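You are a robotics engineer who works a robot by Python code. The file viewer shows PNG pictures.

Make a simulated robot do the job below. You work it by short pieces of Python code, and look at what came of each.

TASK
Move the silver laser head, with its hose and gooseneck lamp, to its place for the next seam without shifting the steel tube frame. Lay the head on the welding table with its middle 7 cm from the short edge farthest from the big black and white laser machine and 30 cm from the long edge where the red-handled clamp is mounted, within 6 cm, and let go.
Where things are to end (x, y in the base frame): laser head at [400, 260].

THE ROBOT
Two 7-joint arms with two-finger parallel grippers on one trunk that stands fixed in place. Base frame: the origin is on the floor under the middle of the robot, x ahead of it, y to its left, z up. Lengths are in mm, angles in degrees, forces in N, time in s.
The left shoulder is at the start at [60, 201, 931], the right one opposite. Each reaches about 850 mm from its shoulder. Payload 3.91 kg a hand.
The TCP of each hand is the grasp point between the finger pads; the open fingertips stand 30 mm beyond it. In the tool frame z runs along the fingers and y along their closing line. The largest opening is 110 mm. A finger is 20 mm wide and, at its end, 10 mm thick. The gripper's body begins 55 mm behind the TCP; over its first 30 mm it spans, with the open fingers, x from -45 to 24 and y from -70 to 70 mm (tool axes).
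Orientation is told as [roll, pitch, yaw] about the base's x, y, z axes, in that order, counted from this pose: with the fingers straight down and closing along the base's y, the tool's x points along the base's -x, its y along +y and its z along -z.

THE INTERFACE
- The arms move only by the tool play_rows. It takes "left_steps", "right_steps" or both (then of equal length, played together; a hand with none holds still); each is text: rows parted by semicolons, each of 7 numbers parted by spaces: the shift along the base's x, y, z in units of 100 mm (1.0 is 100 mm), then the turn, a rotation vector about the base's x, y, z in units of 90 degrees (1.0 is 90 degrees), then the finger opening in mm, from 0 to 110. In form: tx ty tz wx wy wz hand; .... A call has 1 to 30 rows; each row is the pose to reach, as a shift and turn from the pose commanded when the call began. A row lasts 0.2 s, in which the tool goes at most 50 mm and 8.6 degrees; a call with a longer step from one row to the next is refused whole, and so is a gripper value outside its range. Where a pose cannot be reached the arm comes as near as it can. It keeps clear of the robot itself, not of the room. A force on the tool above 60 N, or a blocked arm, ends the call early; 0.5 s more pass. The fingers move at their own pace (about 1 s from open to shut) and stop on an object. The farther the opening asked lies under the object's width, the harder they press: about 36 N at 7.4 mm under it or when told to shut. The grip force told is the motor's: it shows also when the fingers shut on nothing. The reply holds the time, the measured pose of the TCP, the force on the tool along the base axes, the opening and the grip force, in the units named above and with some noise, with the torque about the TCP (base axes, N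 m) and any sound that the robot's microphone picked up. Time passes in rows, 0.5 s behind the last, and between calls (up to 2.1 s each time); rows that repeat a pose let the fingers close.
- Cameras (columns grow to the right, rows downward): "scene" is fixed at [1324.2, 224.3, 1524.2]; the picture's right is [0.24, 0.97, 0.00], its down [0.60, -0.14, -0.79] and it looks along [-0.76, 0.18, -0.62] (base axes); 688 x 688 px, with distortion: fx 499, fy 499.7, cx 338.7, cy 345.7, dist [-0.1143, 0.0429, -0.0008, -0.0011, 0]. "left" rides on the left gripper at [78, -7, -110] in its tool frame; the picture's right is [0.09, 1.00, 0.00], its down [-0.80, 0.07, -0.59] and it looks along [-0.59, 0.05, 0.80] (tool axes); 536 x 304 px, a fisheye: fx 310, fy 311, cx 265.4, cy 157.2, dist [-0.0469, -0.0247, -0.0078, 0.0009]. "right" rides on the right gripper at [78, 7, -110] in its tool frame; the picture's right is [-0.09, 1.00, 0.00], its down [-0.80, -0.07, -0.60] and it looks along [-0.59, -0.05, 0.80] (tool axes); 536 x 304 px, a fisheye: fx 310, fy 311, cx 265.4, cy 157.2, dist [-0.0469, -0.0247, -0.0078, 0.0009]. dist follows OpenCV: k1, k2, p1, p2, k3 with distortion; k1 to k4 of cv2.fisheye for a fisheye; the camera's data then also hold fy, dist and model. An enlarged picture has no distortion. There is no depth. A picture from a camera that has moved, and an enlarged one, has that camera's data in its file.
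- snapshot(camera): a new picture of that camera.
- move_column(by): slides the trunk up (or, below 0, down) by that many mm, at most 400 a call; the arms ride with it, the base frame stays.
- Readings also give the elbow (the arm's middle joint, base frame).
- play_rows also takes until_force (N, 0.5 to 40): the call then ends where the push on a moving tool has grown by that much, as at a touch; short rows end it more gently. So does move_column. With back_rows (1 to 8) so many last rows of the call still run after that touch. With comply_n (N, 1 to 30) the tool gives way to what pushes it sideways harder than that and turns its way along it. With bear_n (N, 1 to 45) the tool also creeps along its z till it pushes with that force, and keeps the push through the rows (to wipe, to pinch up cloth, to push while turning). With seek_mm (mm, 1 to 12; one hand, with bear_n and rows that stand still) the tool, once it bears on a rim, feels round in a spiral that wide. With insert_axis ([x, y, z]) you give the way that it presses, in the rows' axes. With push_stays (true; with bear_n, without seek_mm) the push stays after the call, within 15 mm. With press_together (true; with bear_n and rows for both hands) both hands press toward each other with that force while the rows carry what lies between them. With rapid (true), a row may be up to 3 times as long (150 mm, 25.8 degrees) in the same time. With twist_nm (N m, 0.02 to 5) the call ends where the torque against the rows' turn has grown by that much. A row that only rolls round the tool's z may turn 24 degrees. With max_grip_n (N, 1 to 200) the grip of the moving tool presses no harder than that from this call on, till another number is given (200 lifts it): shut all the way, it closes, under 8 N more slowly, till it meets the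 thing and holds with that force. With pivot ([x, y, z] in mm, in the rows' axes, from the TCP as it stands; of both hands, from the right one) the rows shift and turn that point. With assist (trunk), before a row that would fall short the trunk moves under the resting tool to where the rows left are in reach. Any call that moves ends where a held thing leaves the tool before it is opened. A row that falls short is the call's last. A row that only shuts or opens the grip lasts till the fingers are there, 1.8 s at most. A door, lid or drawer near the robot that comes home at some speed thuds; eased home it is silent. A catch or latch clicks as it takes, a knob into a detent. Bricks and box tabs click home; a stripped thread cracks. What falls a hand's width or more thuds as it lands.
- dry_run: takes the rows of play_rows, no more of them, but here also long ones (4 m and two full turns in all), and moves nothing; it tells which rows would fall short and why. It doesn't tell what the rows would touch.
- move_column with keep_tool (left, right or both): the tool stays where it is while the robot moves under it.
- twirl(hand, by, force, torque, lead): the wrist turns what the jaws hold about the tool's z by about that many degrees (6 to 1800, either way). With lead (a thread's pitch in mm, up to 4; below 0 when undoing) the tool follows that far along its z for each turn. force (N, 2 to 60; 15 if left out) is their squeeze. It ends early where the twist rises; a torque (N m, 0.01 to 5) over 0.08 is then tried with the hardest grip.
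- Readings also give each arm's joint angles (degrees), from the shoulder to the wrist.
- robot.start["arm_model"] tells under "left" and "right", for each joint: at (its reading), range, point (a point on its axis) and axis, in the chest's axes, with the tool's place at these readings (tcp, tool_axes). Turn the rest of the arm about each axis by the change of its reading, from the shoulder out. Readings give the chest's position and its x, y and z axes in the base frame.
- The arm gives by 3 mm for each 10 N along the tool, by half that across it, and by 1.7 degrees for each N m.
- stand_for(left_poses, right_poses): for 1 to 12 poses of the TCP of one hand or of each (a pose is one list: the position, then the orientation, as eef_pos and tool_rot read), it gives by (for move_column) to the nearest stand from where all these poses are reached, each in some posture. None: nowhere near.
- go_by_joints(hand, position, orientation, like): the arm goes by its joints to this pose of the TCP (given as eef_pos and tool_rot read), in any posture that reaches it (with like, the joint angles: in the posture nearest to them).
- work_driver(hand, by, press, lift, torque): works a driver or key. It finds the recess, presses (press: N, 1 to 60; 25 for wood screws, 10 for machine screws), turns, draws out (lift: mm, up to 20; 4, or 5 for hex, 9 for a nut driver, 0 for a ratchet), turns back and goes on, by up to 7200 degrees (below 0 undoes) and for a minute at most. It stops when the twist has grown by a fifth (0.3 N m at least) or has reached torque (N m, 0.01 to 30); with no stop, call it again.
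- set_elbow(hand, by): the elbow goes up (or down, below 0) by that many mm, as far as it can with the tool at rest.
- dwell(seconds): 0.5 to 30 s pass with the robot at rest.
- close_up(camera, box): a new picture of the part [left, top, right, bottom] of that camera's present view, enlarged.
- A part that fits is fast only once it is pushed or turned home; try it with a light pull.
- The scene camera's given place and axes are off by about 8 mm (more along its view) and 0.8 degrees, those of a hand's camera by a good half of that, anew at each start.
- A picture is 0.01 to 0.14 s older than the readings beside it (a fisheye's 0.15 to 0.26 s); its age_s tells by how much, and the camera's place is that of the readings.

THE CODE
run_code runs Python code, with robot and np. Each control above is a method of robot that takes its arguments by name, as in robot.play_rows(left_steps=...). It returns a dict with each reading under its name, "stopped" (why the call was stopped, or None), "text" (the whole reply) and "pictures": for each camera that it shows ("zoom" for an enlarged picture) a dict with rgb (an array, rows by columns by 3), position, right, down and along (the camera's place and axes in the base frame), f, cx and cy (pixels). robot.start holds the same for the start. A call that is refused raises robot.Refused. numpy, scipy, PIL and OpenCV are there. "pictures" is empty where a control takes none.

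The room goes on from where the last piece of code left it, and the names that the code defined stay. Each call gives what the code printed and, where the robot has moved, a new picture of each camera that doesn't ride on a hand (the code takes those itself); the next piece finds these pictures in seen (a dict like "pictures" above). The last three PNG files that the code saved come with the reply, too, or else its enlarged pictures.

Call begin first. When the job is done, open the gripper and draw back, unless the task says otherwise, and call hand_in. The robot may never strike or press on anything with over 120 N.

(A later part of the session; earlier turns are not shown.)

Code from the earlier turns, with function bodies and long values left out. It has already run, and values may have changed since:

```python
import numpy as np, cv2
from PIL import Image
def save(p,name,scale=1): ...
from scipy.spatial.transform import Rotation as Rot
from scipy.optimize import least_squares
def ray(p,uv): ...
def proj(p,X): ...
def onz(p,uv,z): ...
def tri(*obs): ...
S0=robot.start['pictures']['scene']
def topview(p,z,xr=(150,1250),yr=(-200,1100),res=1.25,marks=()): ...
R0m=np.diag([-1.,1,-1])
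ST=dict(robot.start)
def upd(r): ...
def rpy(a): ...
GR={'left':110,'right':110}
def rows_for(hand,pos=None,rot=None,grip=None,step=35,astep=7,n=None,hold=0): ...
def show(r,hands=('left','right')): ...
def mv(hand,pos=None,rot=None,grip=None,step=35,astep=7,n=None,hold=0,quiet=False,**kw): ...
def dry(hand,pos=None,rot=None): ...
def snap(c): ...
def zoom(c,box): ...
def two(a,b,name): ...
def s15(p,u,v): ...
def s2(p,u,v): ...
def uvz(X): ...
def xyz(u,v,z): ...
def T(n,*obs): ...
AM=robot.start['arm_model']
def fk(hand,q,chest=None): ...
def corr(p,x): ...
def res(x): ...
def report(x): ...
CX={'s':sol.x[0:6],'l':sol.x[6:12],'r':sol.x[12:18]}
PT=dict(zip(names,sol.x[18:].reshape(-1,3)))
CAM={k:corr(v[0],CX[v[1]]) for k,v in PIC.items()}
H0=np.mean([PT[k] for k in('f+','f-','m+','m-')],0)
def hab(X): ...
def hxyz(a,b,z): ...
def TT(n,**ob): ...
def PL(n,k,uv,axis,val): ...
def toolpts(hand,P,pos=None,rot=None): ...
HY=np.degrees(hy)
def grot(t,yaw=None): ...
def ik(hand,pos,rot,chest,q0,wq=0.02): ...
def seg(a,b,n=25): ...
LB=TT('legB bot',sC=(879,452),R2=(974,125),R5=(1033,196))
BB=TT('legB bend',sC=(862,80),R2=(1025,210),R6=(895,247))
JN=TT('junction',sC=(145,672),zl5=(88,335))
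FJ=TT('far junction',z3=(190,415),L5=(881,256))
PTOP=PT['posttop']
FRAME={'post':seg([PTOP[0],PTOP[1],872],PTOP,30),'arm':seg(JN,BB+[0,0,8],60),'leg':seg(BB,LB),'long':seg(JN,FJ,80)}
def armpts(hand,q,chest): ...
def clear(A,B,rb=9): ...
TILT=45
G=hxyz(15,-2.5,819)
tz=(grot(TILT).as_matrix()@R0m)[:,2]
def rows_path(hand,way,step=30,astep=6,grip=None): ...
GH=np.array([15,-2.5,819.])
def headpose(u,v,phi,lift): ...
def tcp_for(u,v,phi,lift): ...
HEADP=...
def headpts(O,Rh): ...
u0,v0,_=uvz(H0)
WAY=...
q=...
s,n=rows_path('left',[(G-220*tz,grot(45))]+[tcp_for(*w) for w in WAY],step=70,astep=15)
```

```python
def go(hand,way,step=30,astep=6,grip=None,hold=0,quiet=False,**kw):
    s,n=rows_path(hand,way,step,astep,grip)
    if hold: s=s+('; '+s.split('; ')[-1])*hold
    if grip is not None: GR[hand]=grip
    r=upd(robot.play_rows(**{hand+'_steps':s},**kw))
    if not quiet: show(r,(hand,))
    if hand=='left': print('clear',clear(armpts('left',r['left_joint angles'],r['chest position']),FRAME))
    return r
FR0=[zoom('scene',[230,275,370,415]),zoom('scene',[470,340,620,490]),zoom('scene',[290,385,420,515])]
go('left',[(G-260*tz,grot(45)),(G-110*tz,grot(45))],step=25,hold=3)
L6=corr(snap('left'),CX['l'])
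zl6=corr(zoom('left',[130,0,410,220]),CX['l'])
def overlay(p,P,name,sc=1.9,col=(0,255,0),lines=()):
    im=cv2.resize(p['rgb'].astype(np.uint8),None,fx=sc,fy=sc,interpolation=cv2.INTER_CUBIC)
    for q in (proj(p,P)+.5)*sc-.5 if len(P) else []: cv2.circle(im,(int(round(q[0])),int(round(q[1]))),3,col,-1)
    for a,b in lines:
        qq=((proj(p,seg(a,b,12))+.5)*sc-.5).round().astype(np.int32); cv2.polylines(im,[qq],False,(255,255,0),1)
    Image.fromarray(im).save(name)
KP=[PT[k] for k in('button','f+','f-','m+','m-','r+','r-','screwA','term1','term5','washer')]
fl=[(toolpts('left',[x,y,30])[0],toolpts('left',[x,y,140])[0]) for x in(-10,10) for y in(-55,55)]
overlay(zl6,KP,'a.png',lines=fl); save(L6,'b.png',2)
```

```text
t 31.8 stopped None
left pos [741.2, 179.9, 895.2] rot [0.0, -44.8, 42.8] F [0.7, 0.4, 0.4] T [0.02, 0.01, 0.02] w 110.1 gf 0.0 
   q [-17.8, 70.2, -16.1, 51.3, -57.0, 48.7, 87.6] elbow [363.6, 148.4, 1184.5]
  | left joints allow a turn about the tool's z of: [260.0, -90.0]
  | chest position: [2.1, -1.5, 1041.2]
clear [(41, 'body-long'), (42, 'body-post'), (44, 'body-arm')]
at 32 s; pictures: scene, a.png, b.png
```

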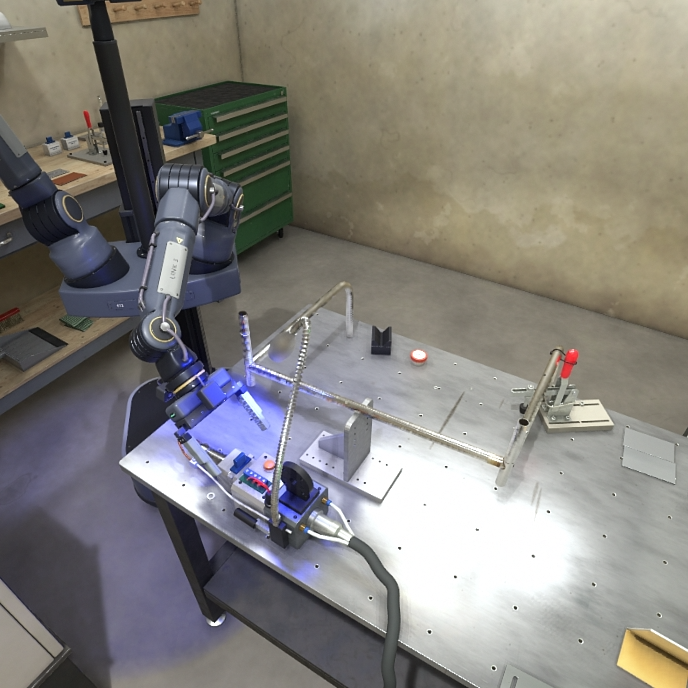

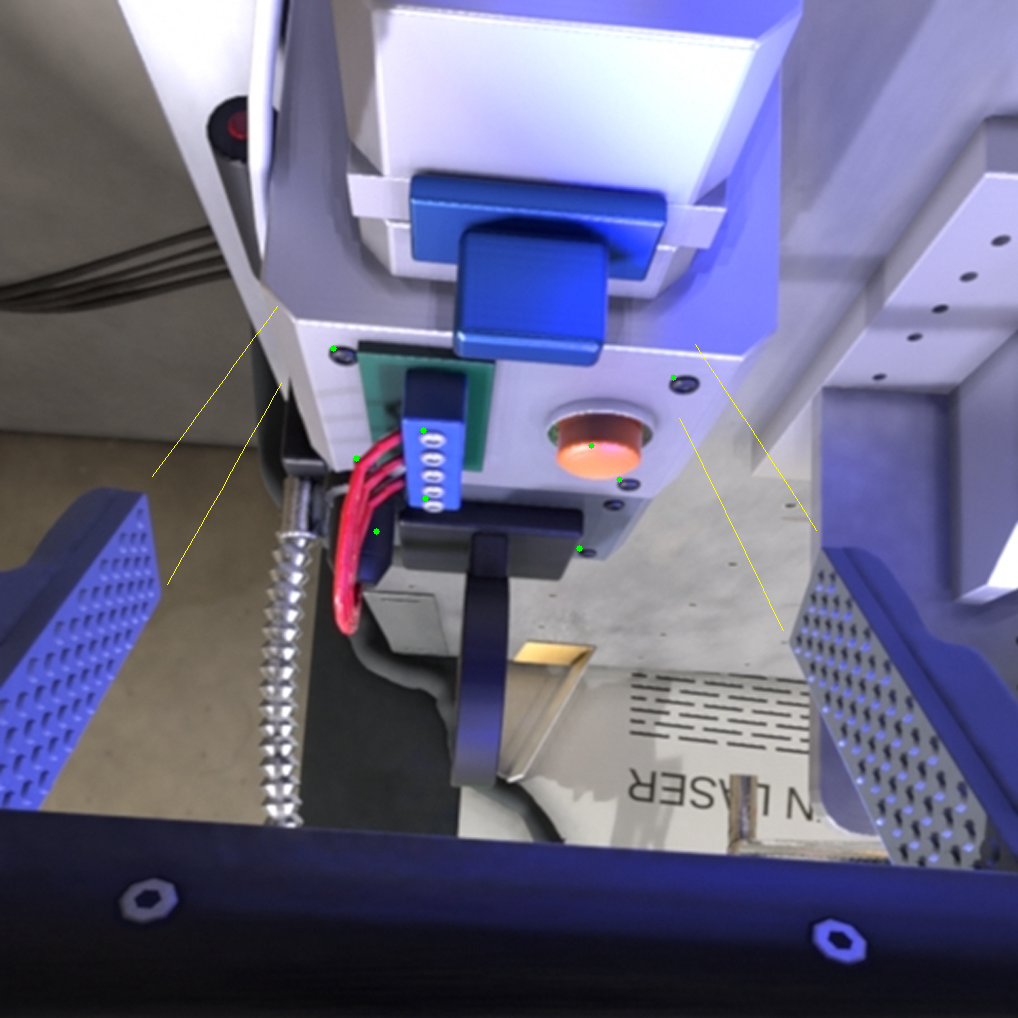

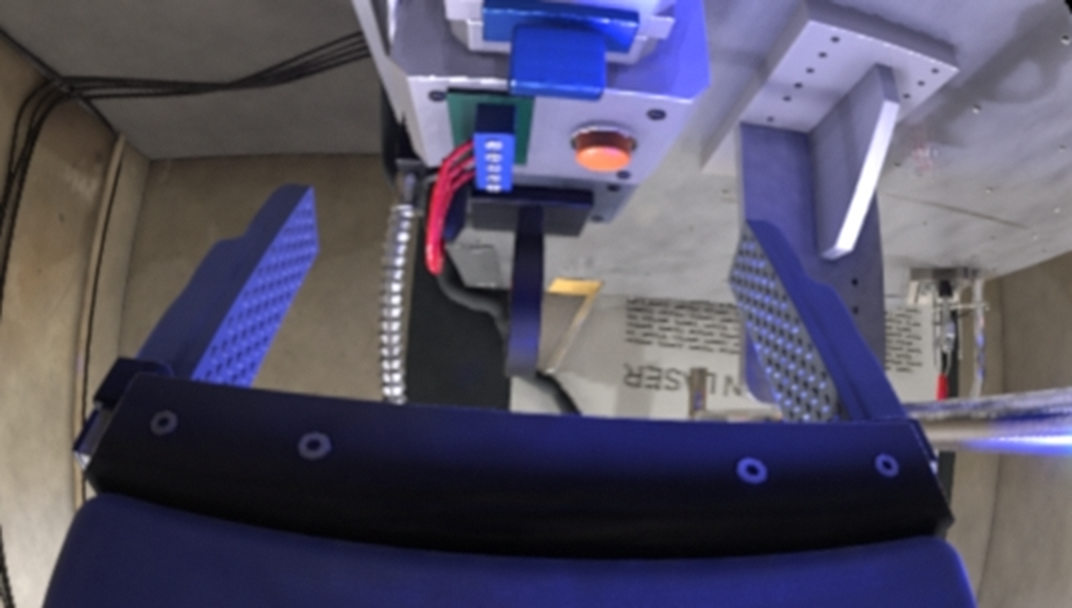

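```python
GH=np.array([15,-1,819.]); G=hxyz(*GH)
go('left',[(G-45*tz,grot(45))],step=12,hold=3,until_force=6)
zl7=corr(zoom('left',[110,0,430,230]),CX['l'])
fl=[(toolpts('left',[x,y,30])[0],toolpts('left',[x,y,75])[0]) for x in(-10,10) for y in(-55,55)]
overlay(zl7,KP,'a.png',lines=fl)
sD=corr(zoom('scene',[180,400,330,550]),CX['s']); save(sD,'b.png',1.5)
print(hab(ST['left_eef_pos']))
```

```text
t 35.0 stopped None
left pos [775.1, 210.4, 850.5] rot [0.0, -44.8, 42.8] F [-0.4, 0.4, -1.3] T [0.02, 0.01, -0.01] w 110.1 gf 0.0 
   q [-11.1, 79.0, -14.9, 38.0, -55.4, 47.7, 81.8] elbow [385.7, 165.5, 1122.7]
  | left joints allow a turn about the tool's z of: [250.0, -100.0]
  | chest position: [2.2, -1.6, 1041.2]
clear [(44, 'body-long'), (50, 'fore-post'), (62, 'body-arm')]
[-15.1  -2.6 850.5]
at 35 s; pictures: scene, a.png, b.png
```

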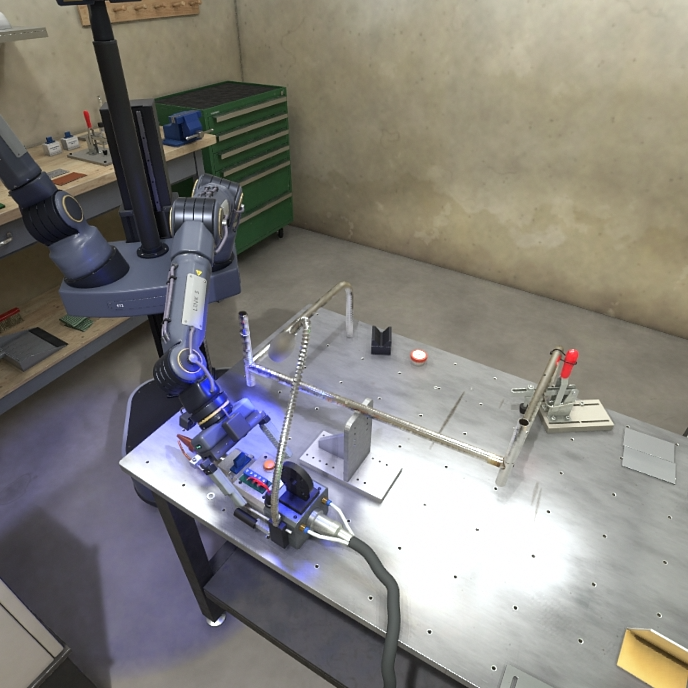

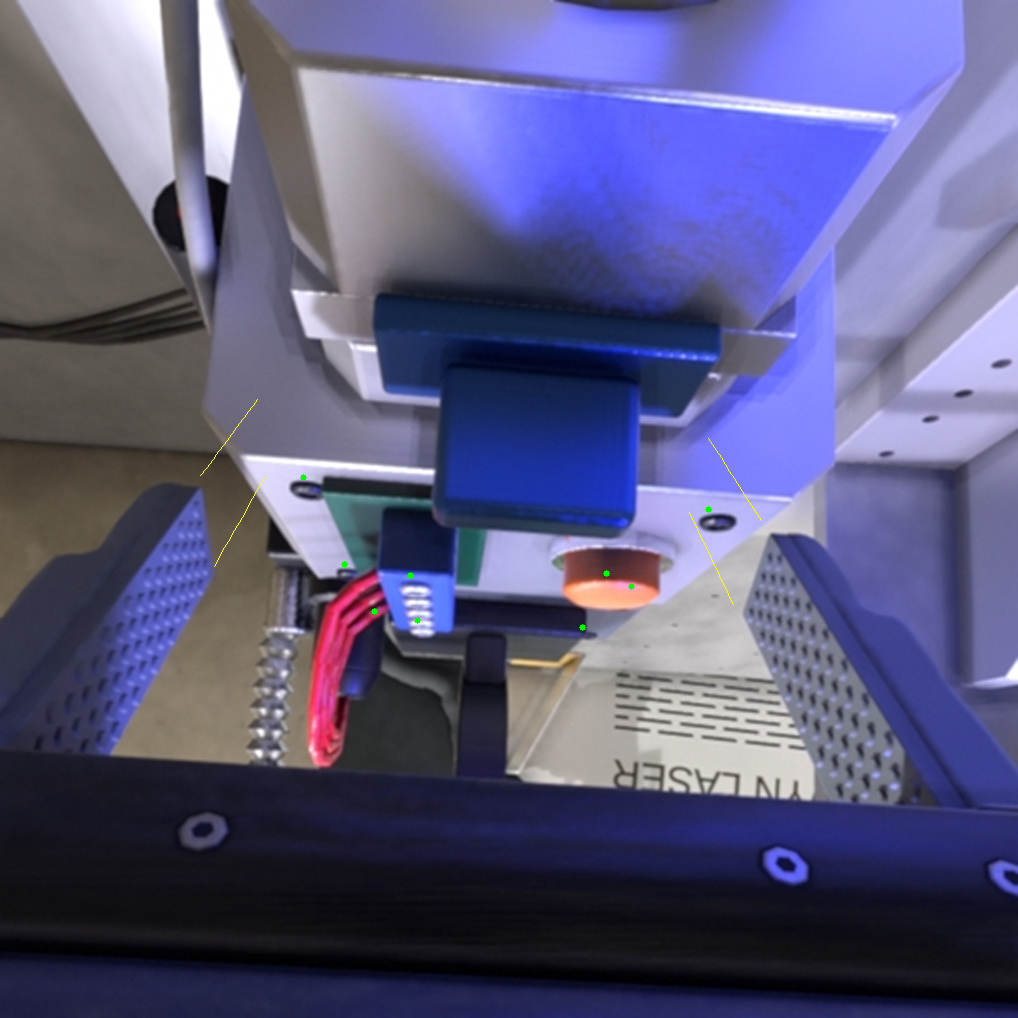

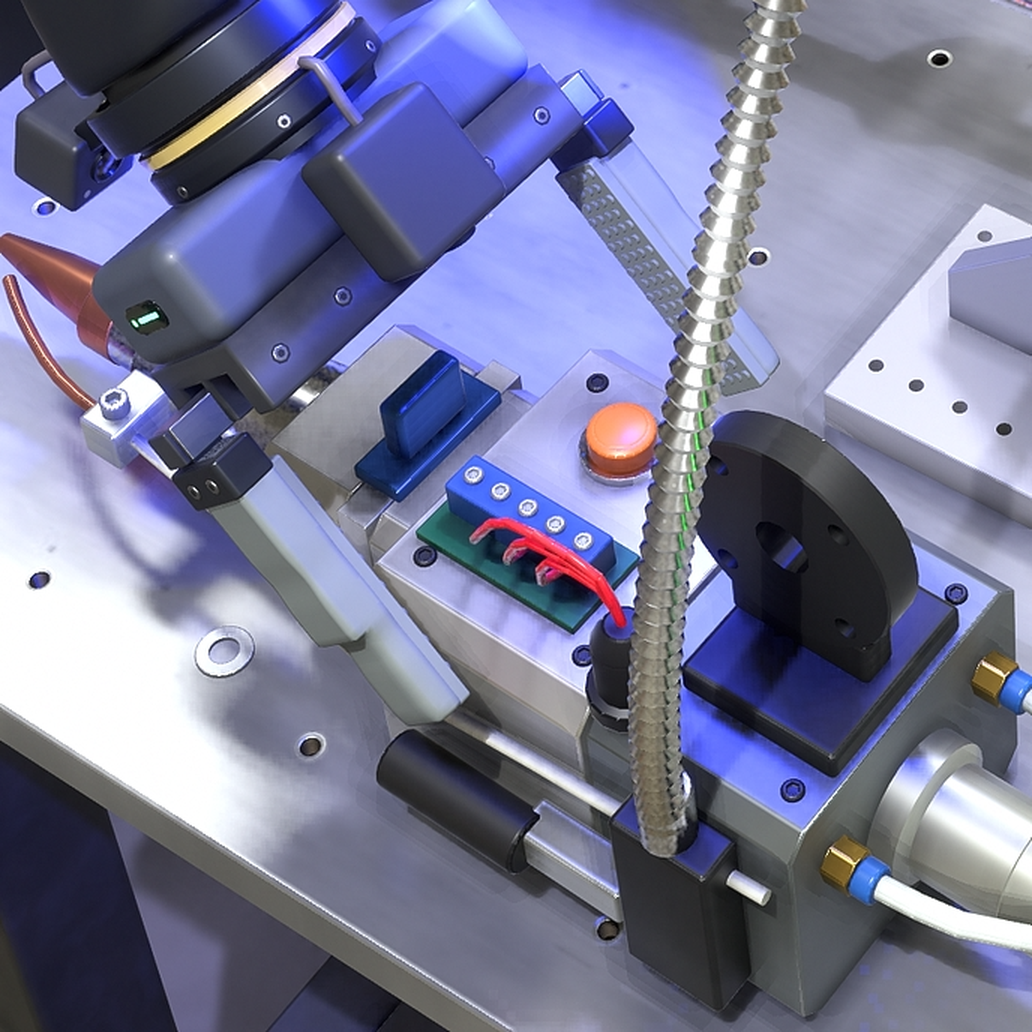

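```python
go('left',[(G-4*tz,grot(45))],step=8,hold=3,until_force=5)
zl7=corr(zoom('left',[110,0,430,230]),CX['l'])
overlay(zl7,KP,'a.png')
sD=corr(zoom('scene',[200,420,330,550]),CX['s']); save(sD,'b.png',1.5)
print(hab(ST['left_eef_pos']))
```

```text
t 37.5 stopped None
left pos [794.0, 231.5, 821.9] rot [0.0, -45.1, 43.1] F [-1.1, -0.5, -0.7] T [-0.02, 0.0, -0.04] w 110.1 gf 0.1 
   q [-6.8, 86.2, -13.7, 26.2, -54.1, 48.7, 76.9] elbow [395.8, 173.3, 1079.1]
  | left joints allow a turn about the tool's z of: [250.0, -100.0]
  | chest position: [2.3, -1.5, 1041.2]
clear [(33, 'fore-post'), (51, 'body-long'), (62, 'fore-arm')]
[ 13.1  -0.1 821.9]
at 37 s; pictures: scene, a.png, b.png
```

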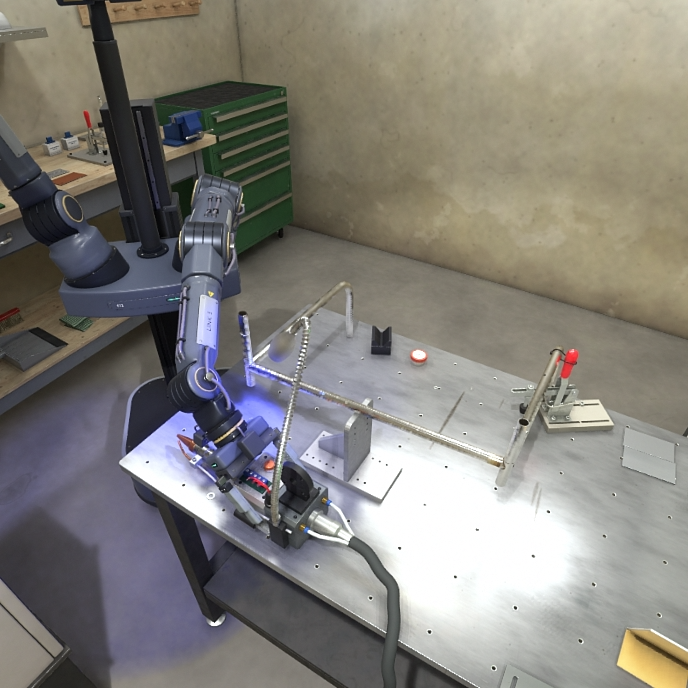

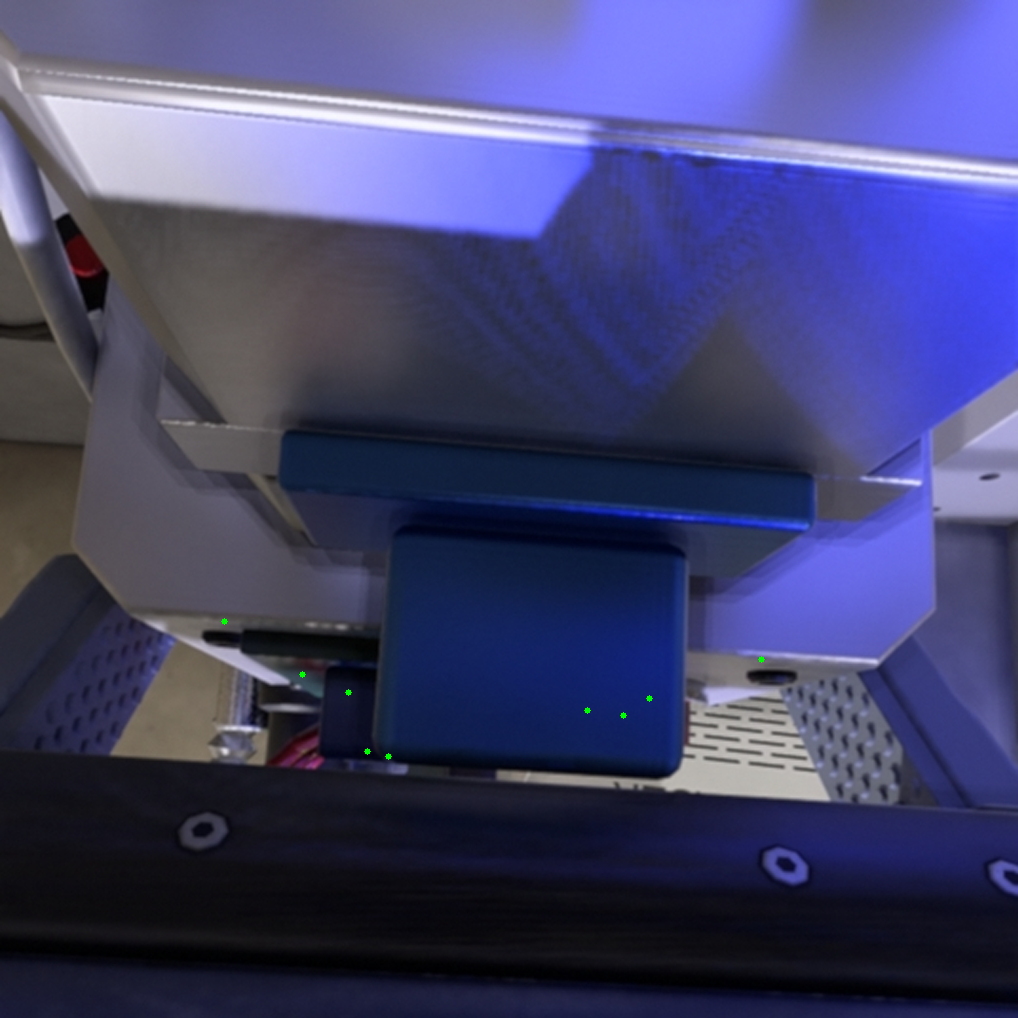

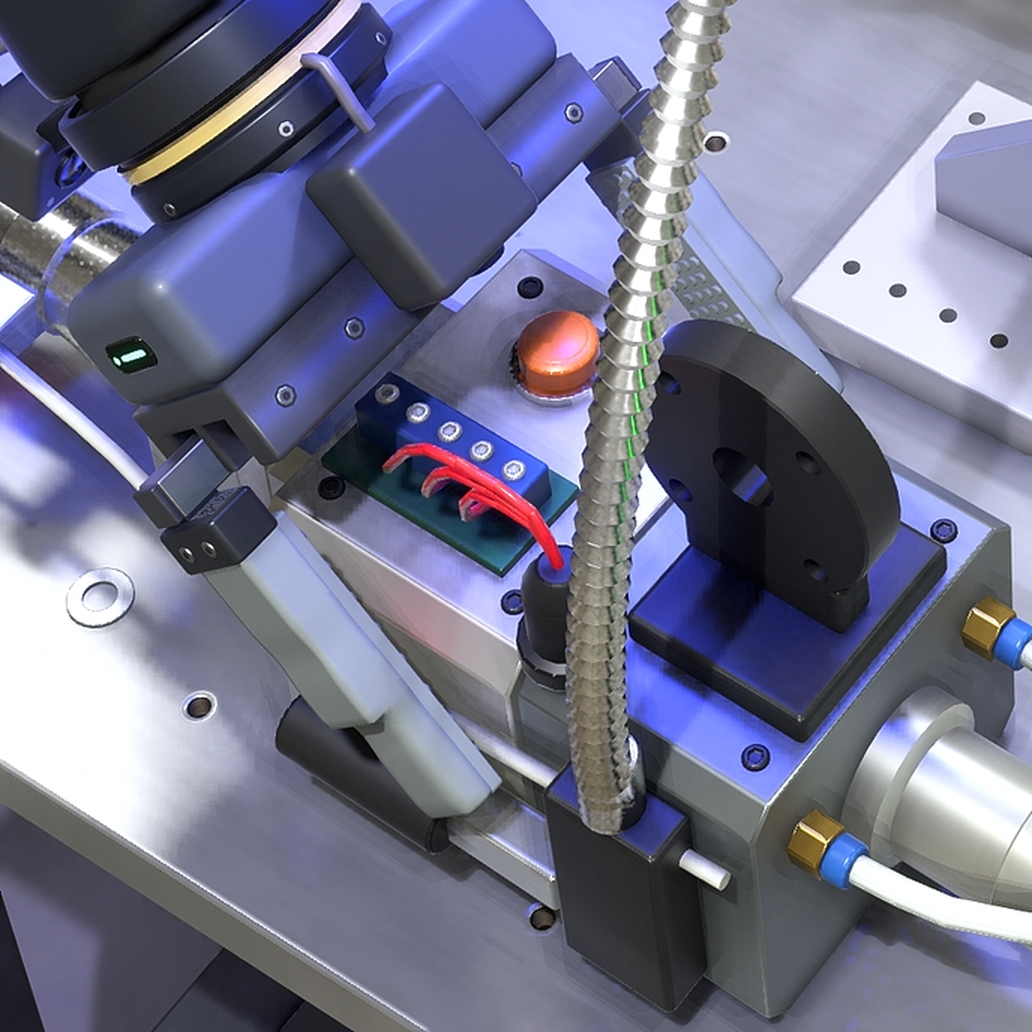

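```python
go('left',[(G,grot(45))],step=2,hold=2,until_force=4)
r=upd(robot.play_rows(left_steps='0 0 0 0 0 0 0; 0 0 0 0 0 0 0; 0 0 0 0 0 0 0; 0 0 0 0 0 0 0')); GR['left']=0; show(r,('left',))
sD=corr(zoom('scene',[200,420,330,550]),CX['s']); save(sD,'b.png',1.5)
zg0=corr(zoom('left',[110,0,430,230]),CX['l'])
print(hab(ST['left_eef_pos']))
```

```text
t 38.4 stopped None
left pos [794.2, 231.1, 819.3] rot [0.0, -45.1, 43.1] F [0.4, -0.8, -0.2] T [-0.01, 0.0, 0.01] w 110.1 gf 0.0 
   q [-6.3, 87.2, -13.5, 24.4, -53.8, 49.1, 76.1] elbow [399.0, 172.1, 1069.8]
  | left joints allow a turn about the tool's z of: [250.0, -100.0]
  | chest position: [2.3, -1.5, 1041.2]
clear [(31, 'fore-post'), (52, 'body-long'), (59, 'fore-arm')]
t 39.8 stopped None
left pos [795.7, 231.3, 819.1] rot [0.2, -45.1, 43.1] F [2.6, -1.5, -0.4] T [0.11, -0.02, 0.06] w 101.8 gf 35.9 
   q [-6.4, 87.3, -13.4, 24.2, -53.7, 49.2, 75.9] elbow [399.0, 172.1, 1069.8]
  | left joints allow a turn about the tool's z of: [250.0, -100.0]
  | chest position: [2.6, -1.6, 1041.2]
[ 14.2  -1.4 819.1]
at 40 s; pictures: scene, b.png
```

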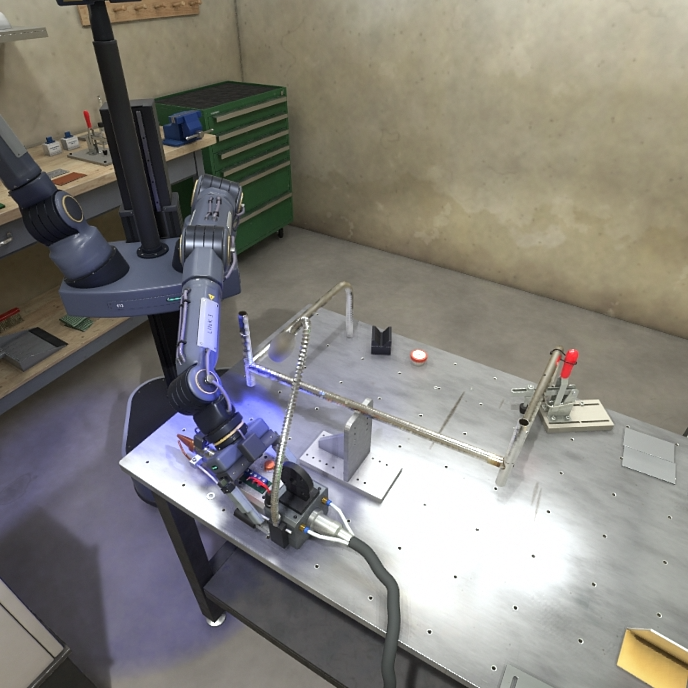

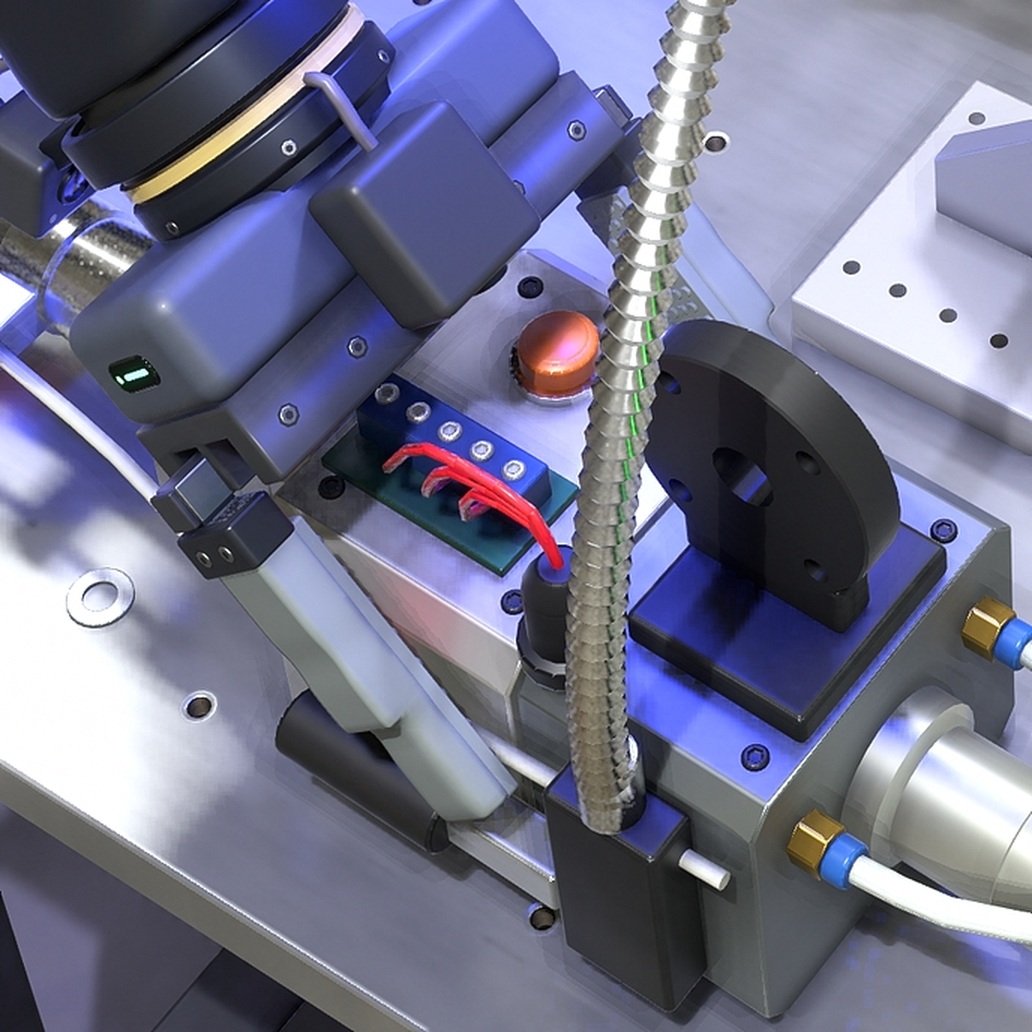

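```python
r=upd(robot.play_rows(left_steps='; '.join('0 0 %.3f 0 0 0 0'%(0.025*i) for i in [1,2,3,4,5,6,6,6,6,6]))); show(r,('left',))
sD=corr(zoom('scene',[165,405,375,585]),CX['s']); save(sD,'b.png',1.5)
zg1=corr(zoom('left',[110,0,430,230]),CX['l'])
Image.fromarray(np.hstack([zg0['rgb'],zg1['rgb']]).astype(np.uint8)).save('a.png')
def ft():
    Rh=Rot.from_euler('z',ST['left_tool_rot'][2],degrees=True).inv()
    print('F head axes',Rh.apply(ST['left_force']),'T',np.round(Rh.apply(ST['left_ft_torque']),2).tolist())
ft()
```

```text
t 42.8 stopped None
left pos [795.8, 230.7, 835.2] rot [0.1, -45.1, 43.3] F [1.5, 0.9, -0.3] T [-0.06, -0.05, -0.04] w 102.3 gf 35.8 
   q [-7.0, 85.3, -13.5, 25.5, -53.3, 49.8, 75.4] elbow [394.5, 172.2, 1079.0]
  | left joints allow a turn about the tool's z of: [250.0, -100.0]
  | chest position: [2.5, -1.5, 1041.2]
F head axes [ 1.7 -0.4 -0.3] T [-0.08, 0.0, -0.04]
at 43 s; pictures: scene, b.png, a.png
```

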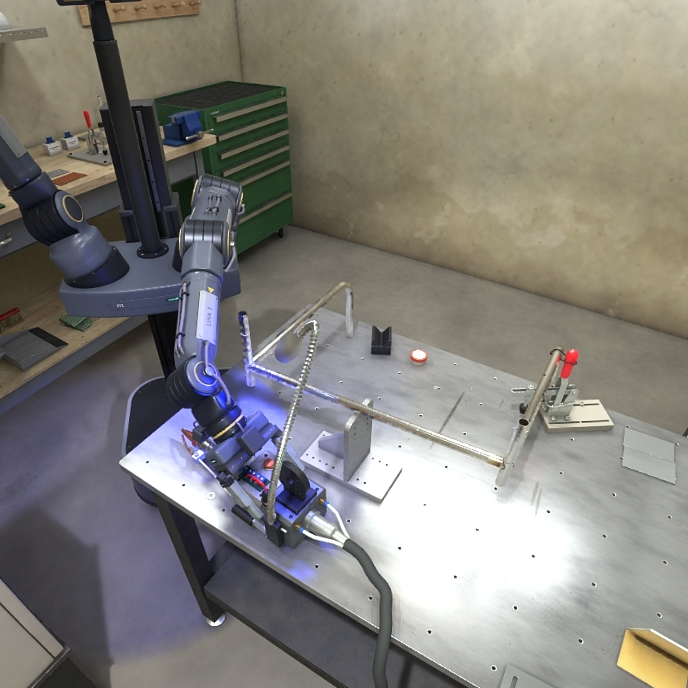

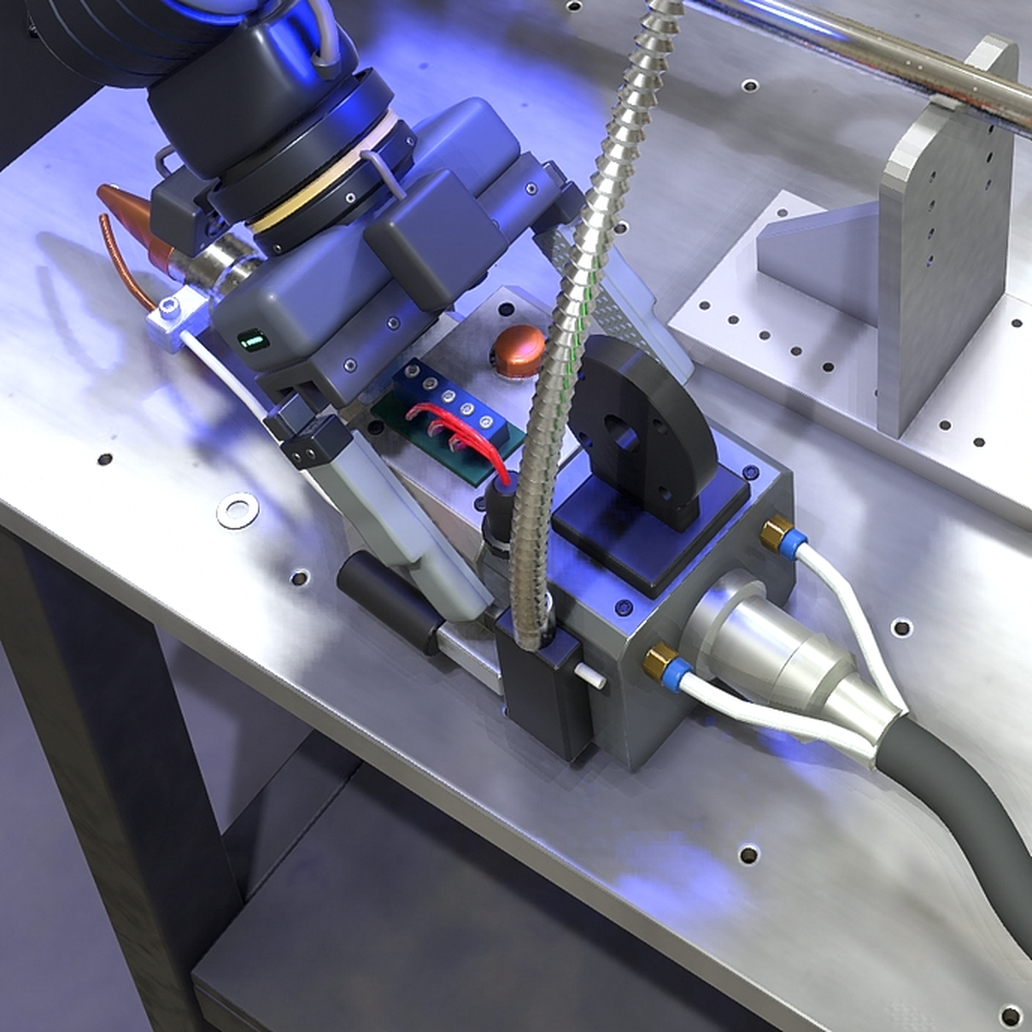

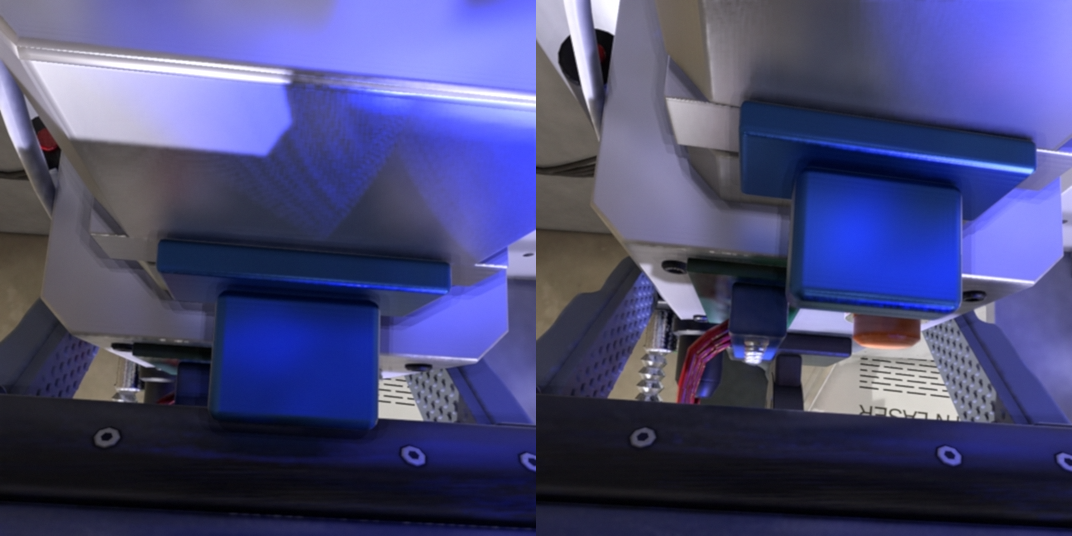

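```python
print(r['text'])
HM={k:hab(PT[k]) for k in ('button','f+','f-','m+','m-','r+','r-','neck','disc-','nozzle','screwA','term1','term5')}
def fitpose(obs,x0=None,flat=False):
    def f(x):
        Rh=Rot.from_euler('xyz',[0,0,x[5]] if flat else x[3:6],degrees=True); o=[]
        t=np.array([x[0],x[1],0 if flat else x[2]])
        for p,sc,d in obs:
            for k,uv in d.items():
                X=Rh.apply(HM[k]-[0,0,749])+t+[0,0,749]
                o+=list((proj(p,X)[0]-((np.array(uv)+.5)/sc-.5))/p['f']*np.linalg.norm(X-p['position']))
        return np.array(o)
    s=least_squares(f,[H0[0],H0[1],0,0,0,HY] if x0 is None else x0)
    print('pose',s.x,'uv',uvz(s.x[:2])[:2],'rms',np.sqrt(np.mean(s.fun**2)).round(2)); return s.x
ob=[(sD,1.5,{'f+':(506,309),'f-':(376,428),'r+':(751,472),'r-':(624,608),'button':(519,343),'screwA':(169,305),'nozzle':(101,190),'term1':(412,370),'term5':(486,421),'disc-':(620,430)})]
fitpose(ob); fitpose(ob,flat=True)
sE=corr(zoom('scene',[225,465,305,545]),CX['s']); save(sE,'a.png',1.5)
Rr=corr(snap('right'),CX['r']); c=proj(Rr,hxyz(0,0,820))[0]; print(c)
zr=corr(zoom('right',[c[0]-50,c[1]-50,c[0]+50,c[1]+50]),CX['r']); save(zr,'b.png',1.5)
```

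```text
t: 42.8
left_eef_pos: [795.8, 230.7, 835.2]
left_tool_rot: [0.1, -45.1, 43.3]
left_force: [1.5, 0.9, -0.3]
left_mean force: [0.09, 0.12, -5.32]
left_ft_torque: [-0.06, -0.05, -0.04]
left_width: 102.3
left_gripper_force: 35.8
left_joint angles: [-7.0, 85.3, -13.5, 25.5, -53.3, 49.8, 75.4]
left_elbow: [394.5, 172.2, 1079.0]
right_eef_pos: [421.3, -299.3, 1161.0]
right_tool_rot: [0.2, -29.8, 54.7]
right_force: [0.9, 0.1, -1.5]
right_mean force: [0.04, 0.14, -0.15]
right_ft_torque: [0.01, 0.0, -0.01]
right_width: 110.3
right_gripper_force: 0.1
right_joint angles: [8.7, -0.8, -4.0, 89.8, 8.7, 75.9, -71.6]
right_elbow: [54.9, -318.4, 1357.4]
left joints allow a turn about the tool's z of: [250.0, -100.0]
trunk travel left (down, up): [-485.0, 105.0]
chest position: [2.5, -1.5, 1041.2]
chest axes: [[1.0, 0.0, -0.0025], [0.0, 1.0, 0.0006], [0.0025, -0.0006, 1.0]]
pose [782.2 221.4   2.7   0.   -0.3  39.7] uv [306.6  84.8] rms 0.3
pose [779.7 221.1   0.    0.    0.   39.8] uv [304.6  86.3] rms 0.36
[278.3 135.5]
at 43 s; pictures: a.png, b.png
```

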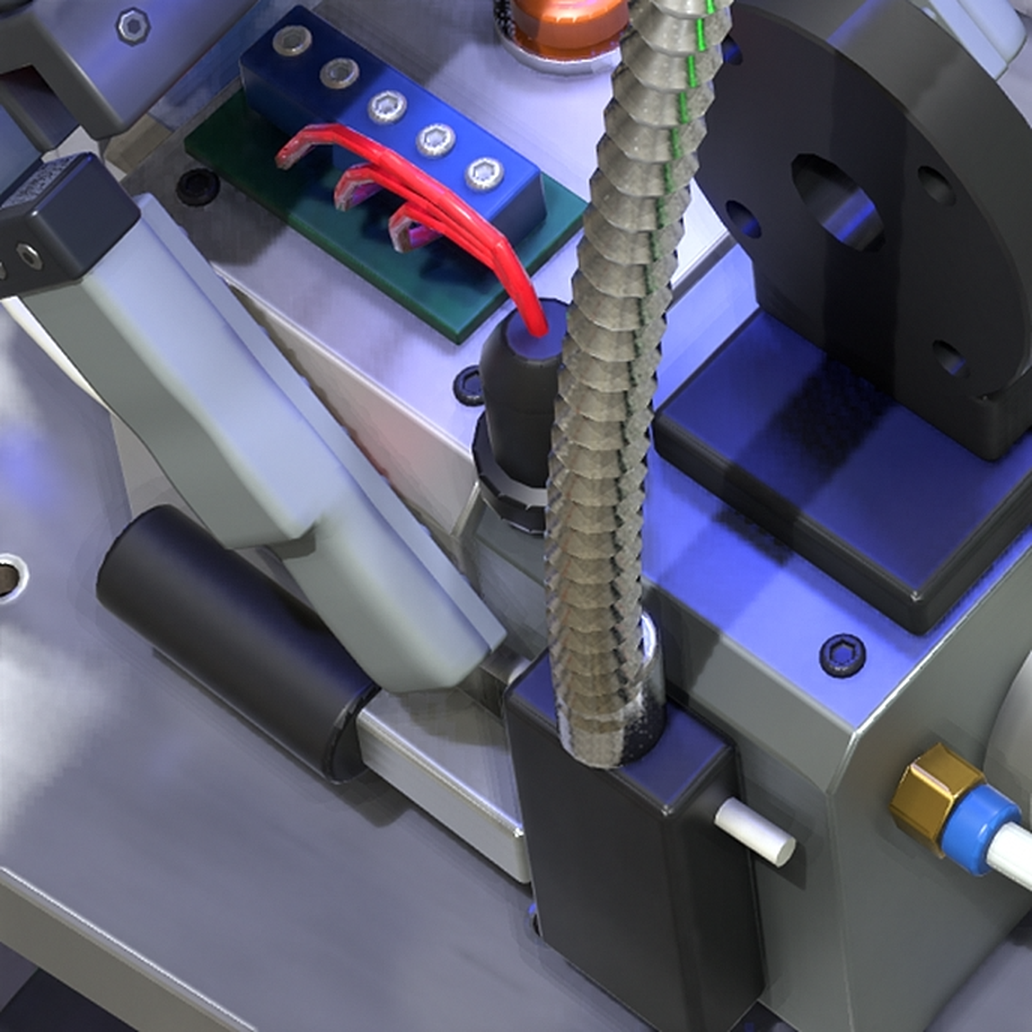

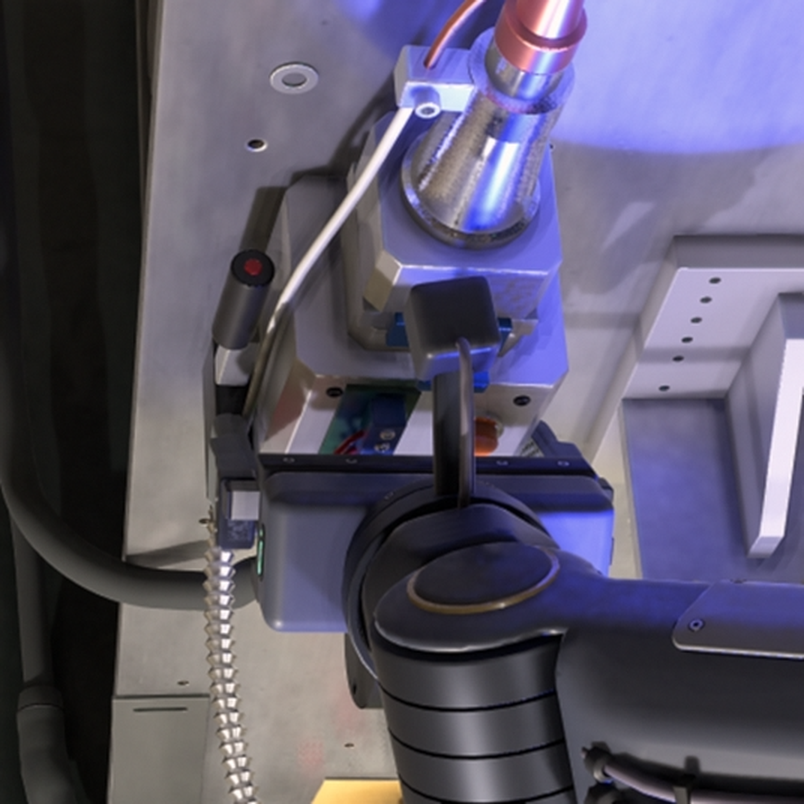

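```python
def stepz(dz,hold=2,g=0):
    r=upd(robot.play_rows(left_steps='; '.join(['0 0 %.4f 0 0 0 %g'%(dz/100,g)]*hold)))
    print('dz',dz,'z',r['left_eef_pos'][2],'F',r['left_force'],'mean',r.get('left_mean force'),'T',r['left_ft_torque'],'w',r['left_width'],r['stopped'])
    return r
def dw(s=0.5):
    r=upd(robot.dwell(seconds=s)); print('dwell z',r['left_eef_pos'][2],'F',r['left_force'],'mean',r.get('left_mean force'),'T',r['left_ft_torque'],'w',r['left_width']); return r
dw()
stepz(-2); dw(); stepz(-1.5); dw(); dw(1.0)
stepz(2); dw(); stepz(2); dw(); stepz(1.5); dw(); dw(1)
```

```text
dwell z 835.2 F [2.5, 1.0, 0.8] mean [2.19, 0.93, 0.21] T [-0.01, -0.02, 0.01] w 102.3
dz -2 z 835.2 F [-1.0, 0.3, 6.4] mean None T [-0.04, 0.0, -0.04] w 102.3 None
dwell z 835.2 F [-2.4, 1.1, 6.1] mean [-1.7, 0.69, 5.69] T [-0.01, 0.02, -0.03] w 102.3
dz -1.5 z 835.2 F [-2.8, 1.4, 8.0] mean None T [-0.05, 0.01, -0.07] w 102.3 None
dwell z 835.2 F [-4.0, 1.9, 7.2] mean [-2.91, 0.88, 7.41] T [-0.02, 0.03, -0.02] w 102.3
dwell z 835.2 F [-5.2, 0.6, 8.0] mean [-3.42, 0.89, 7.27] T [0.0, -0.03, -0.07] w 102.3
dz 2 z 835.2 F [0.3, -0.4, 6.0] mean None T [0.12, 0.03, 0.11] w 102.3 None
dwell z 835.2 F [0.7, 0.2, 4.6] mean [0.49, 0.16, 4.26] T [0.0, 0.0, -0.02] w 102.3
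dz 2 z 835.2 F [2.8, -0.1, 2.4] mean None T [0.06, -0.02, -0.03] w 102.3 None
dwell z 835.2 F [1.7, -0.5, 2.8] mean [1.99, 0.35, 2.25] T [0.02, -0.06, -0.02] w 102.3
dz 1.5 z 835.2 F [3.6, 0.3, -0.3] mean None T [0.01, -0.1, 0.0] w 102.3 None
dwell z 835.2 F [2.7, 0.2, -1.1] mean [3.02, 0.41, -0.76] T [0.03, -0.05, 0.01] w 102.3
dwell z 835.2 F [3.3, 0.1, -0.7] mean [3.42, 0.15, -0.3] T [0.05, -0.1, -0.04] w 102.3
at 50 s; pictures: scene
```

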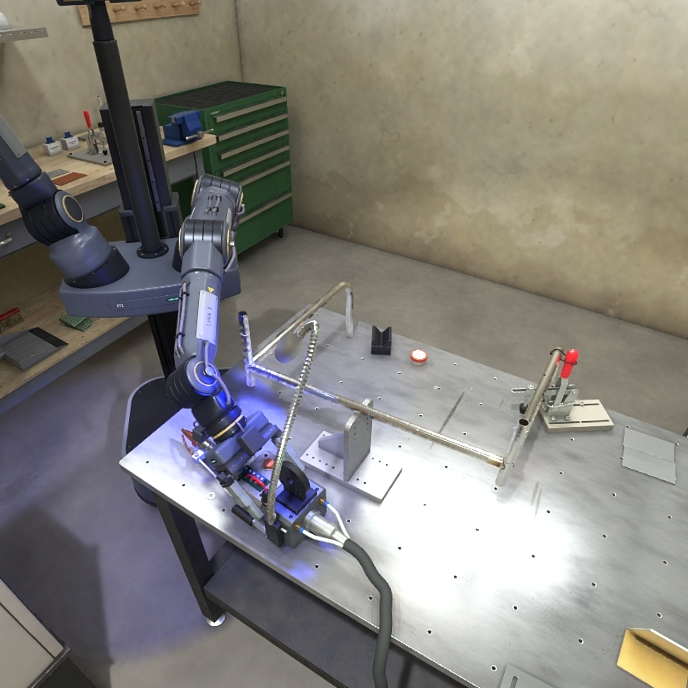

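```python
r=upd(robot.play_rows(left_steps='0 0 0 0 0 0 110; 0 0 0 0 0 0 110')); GR['left']=110; show(r,('left',))
sD=corr(zoom('scene',[165,405,375,585]),CX['s']); 
H1=np.array([780.5,221.2,0]); HY1=39.8
def hx1(a,b,z): return Rot.from_euler('z',HY1,degrees=True).apply([a,b,z])+H1
def hb1(X): return Rot.from_euler('z',-HY1,degrees=True).apply(np.array(X)-H1)
print(hb1(ST['left_eef_pos']))
go('left',[(hx1(15,-2.5,834),grot(45,HY1))],step=2,astep=1,hold=3,until_force=4)
print(hb1(ST['left_eef_pos']))
zl8=corr(zoom('left',[110,0,430,230]),CX['l'])
overlay(zl8,[hx1(*HM[k]) for k in ('f+','f-','m+','m-','term1','button')],'a.png')
sE=corr(zoom('scene',[210,435,330,555]),CX['s']); overlay(sE,[hx1(*HM[k]) for k in ('f+','f-','r+','r-','term1','button')],'b.png',sc=1.5)
```

```text
t 51.2 stopped None
left pos [795.2, 231.9, 836.2] rot [0.2, -45.1, 43.1] F [0.8, -0.1, 0.5] T [-0.03, 0.02, -0.01] w 110.3 gf 0.1 
   q [-7.1, 85.1, -13.6, 25.9, -53.2, 49.8, 75.4] elbow [394.6, 169.8, 1081.7]
  | left joints allow a turn about the tool's z of: [250.0, -100.0]
  | chest position: [2.9, -0.5, 1040.5]
[ 18.1  -1.2 836.2]
t 52.8 stopped None
left pos [794.2, 227.4, 833.9] rot [0.2, -44.9, 39.6] F [0.3, -0.9, -0.1] T [-0.01, 0.03, -0.03] w 110.3 gf 0.1 
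   q [-7.3, 82.8, -13.8, 30.9, -54.1, 45.5, 75.0] elbow [395.3, 178.5, 1097.9]
  | left joints allow a turn about the tool's z of: [250.0, -100.0]
  | chest position: [3.0, -0.5, 1040.5]
clear [(27, 'fore-post'), (47, 'body-long'), (62, 'wrist-post')]
[ 14.5  -4.  833.9]
at 53 s; pictures: scene, a.png, b.png
```

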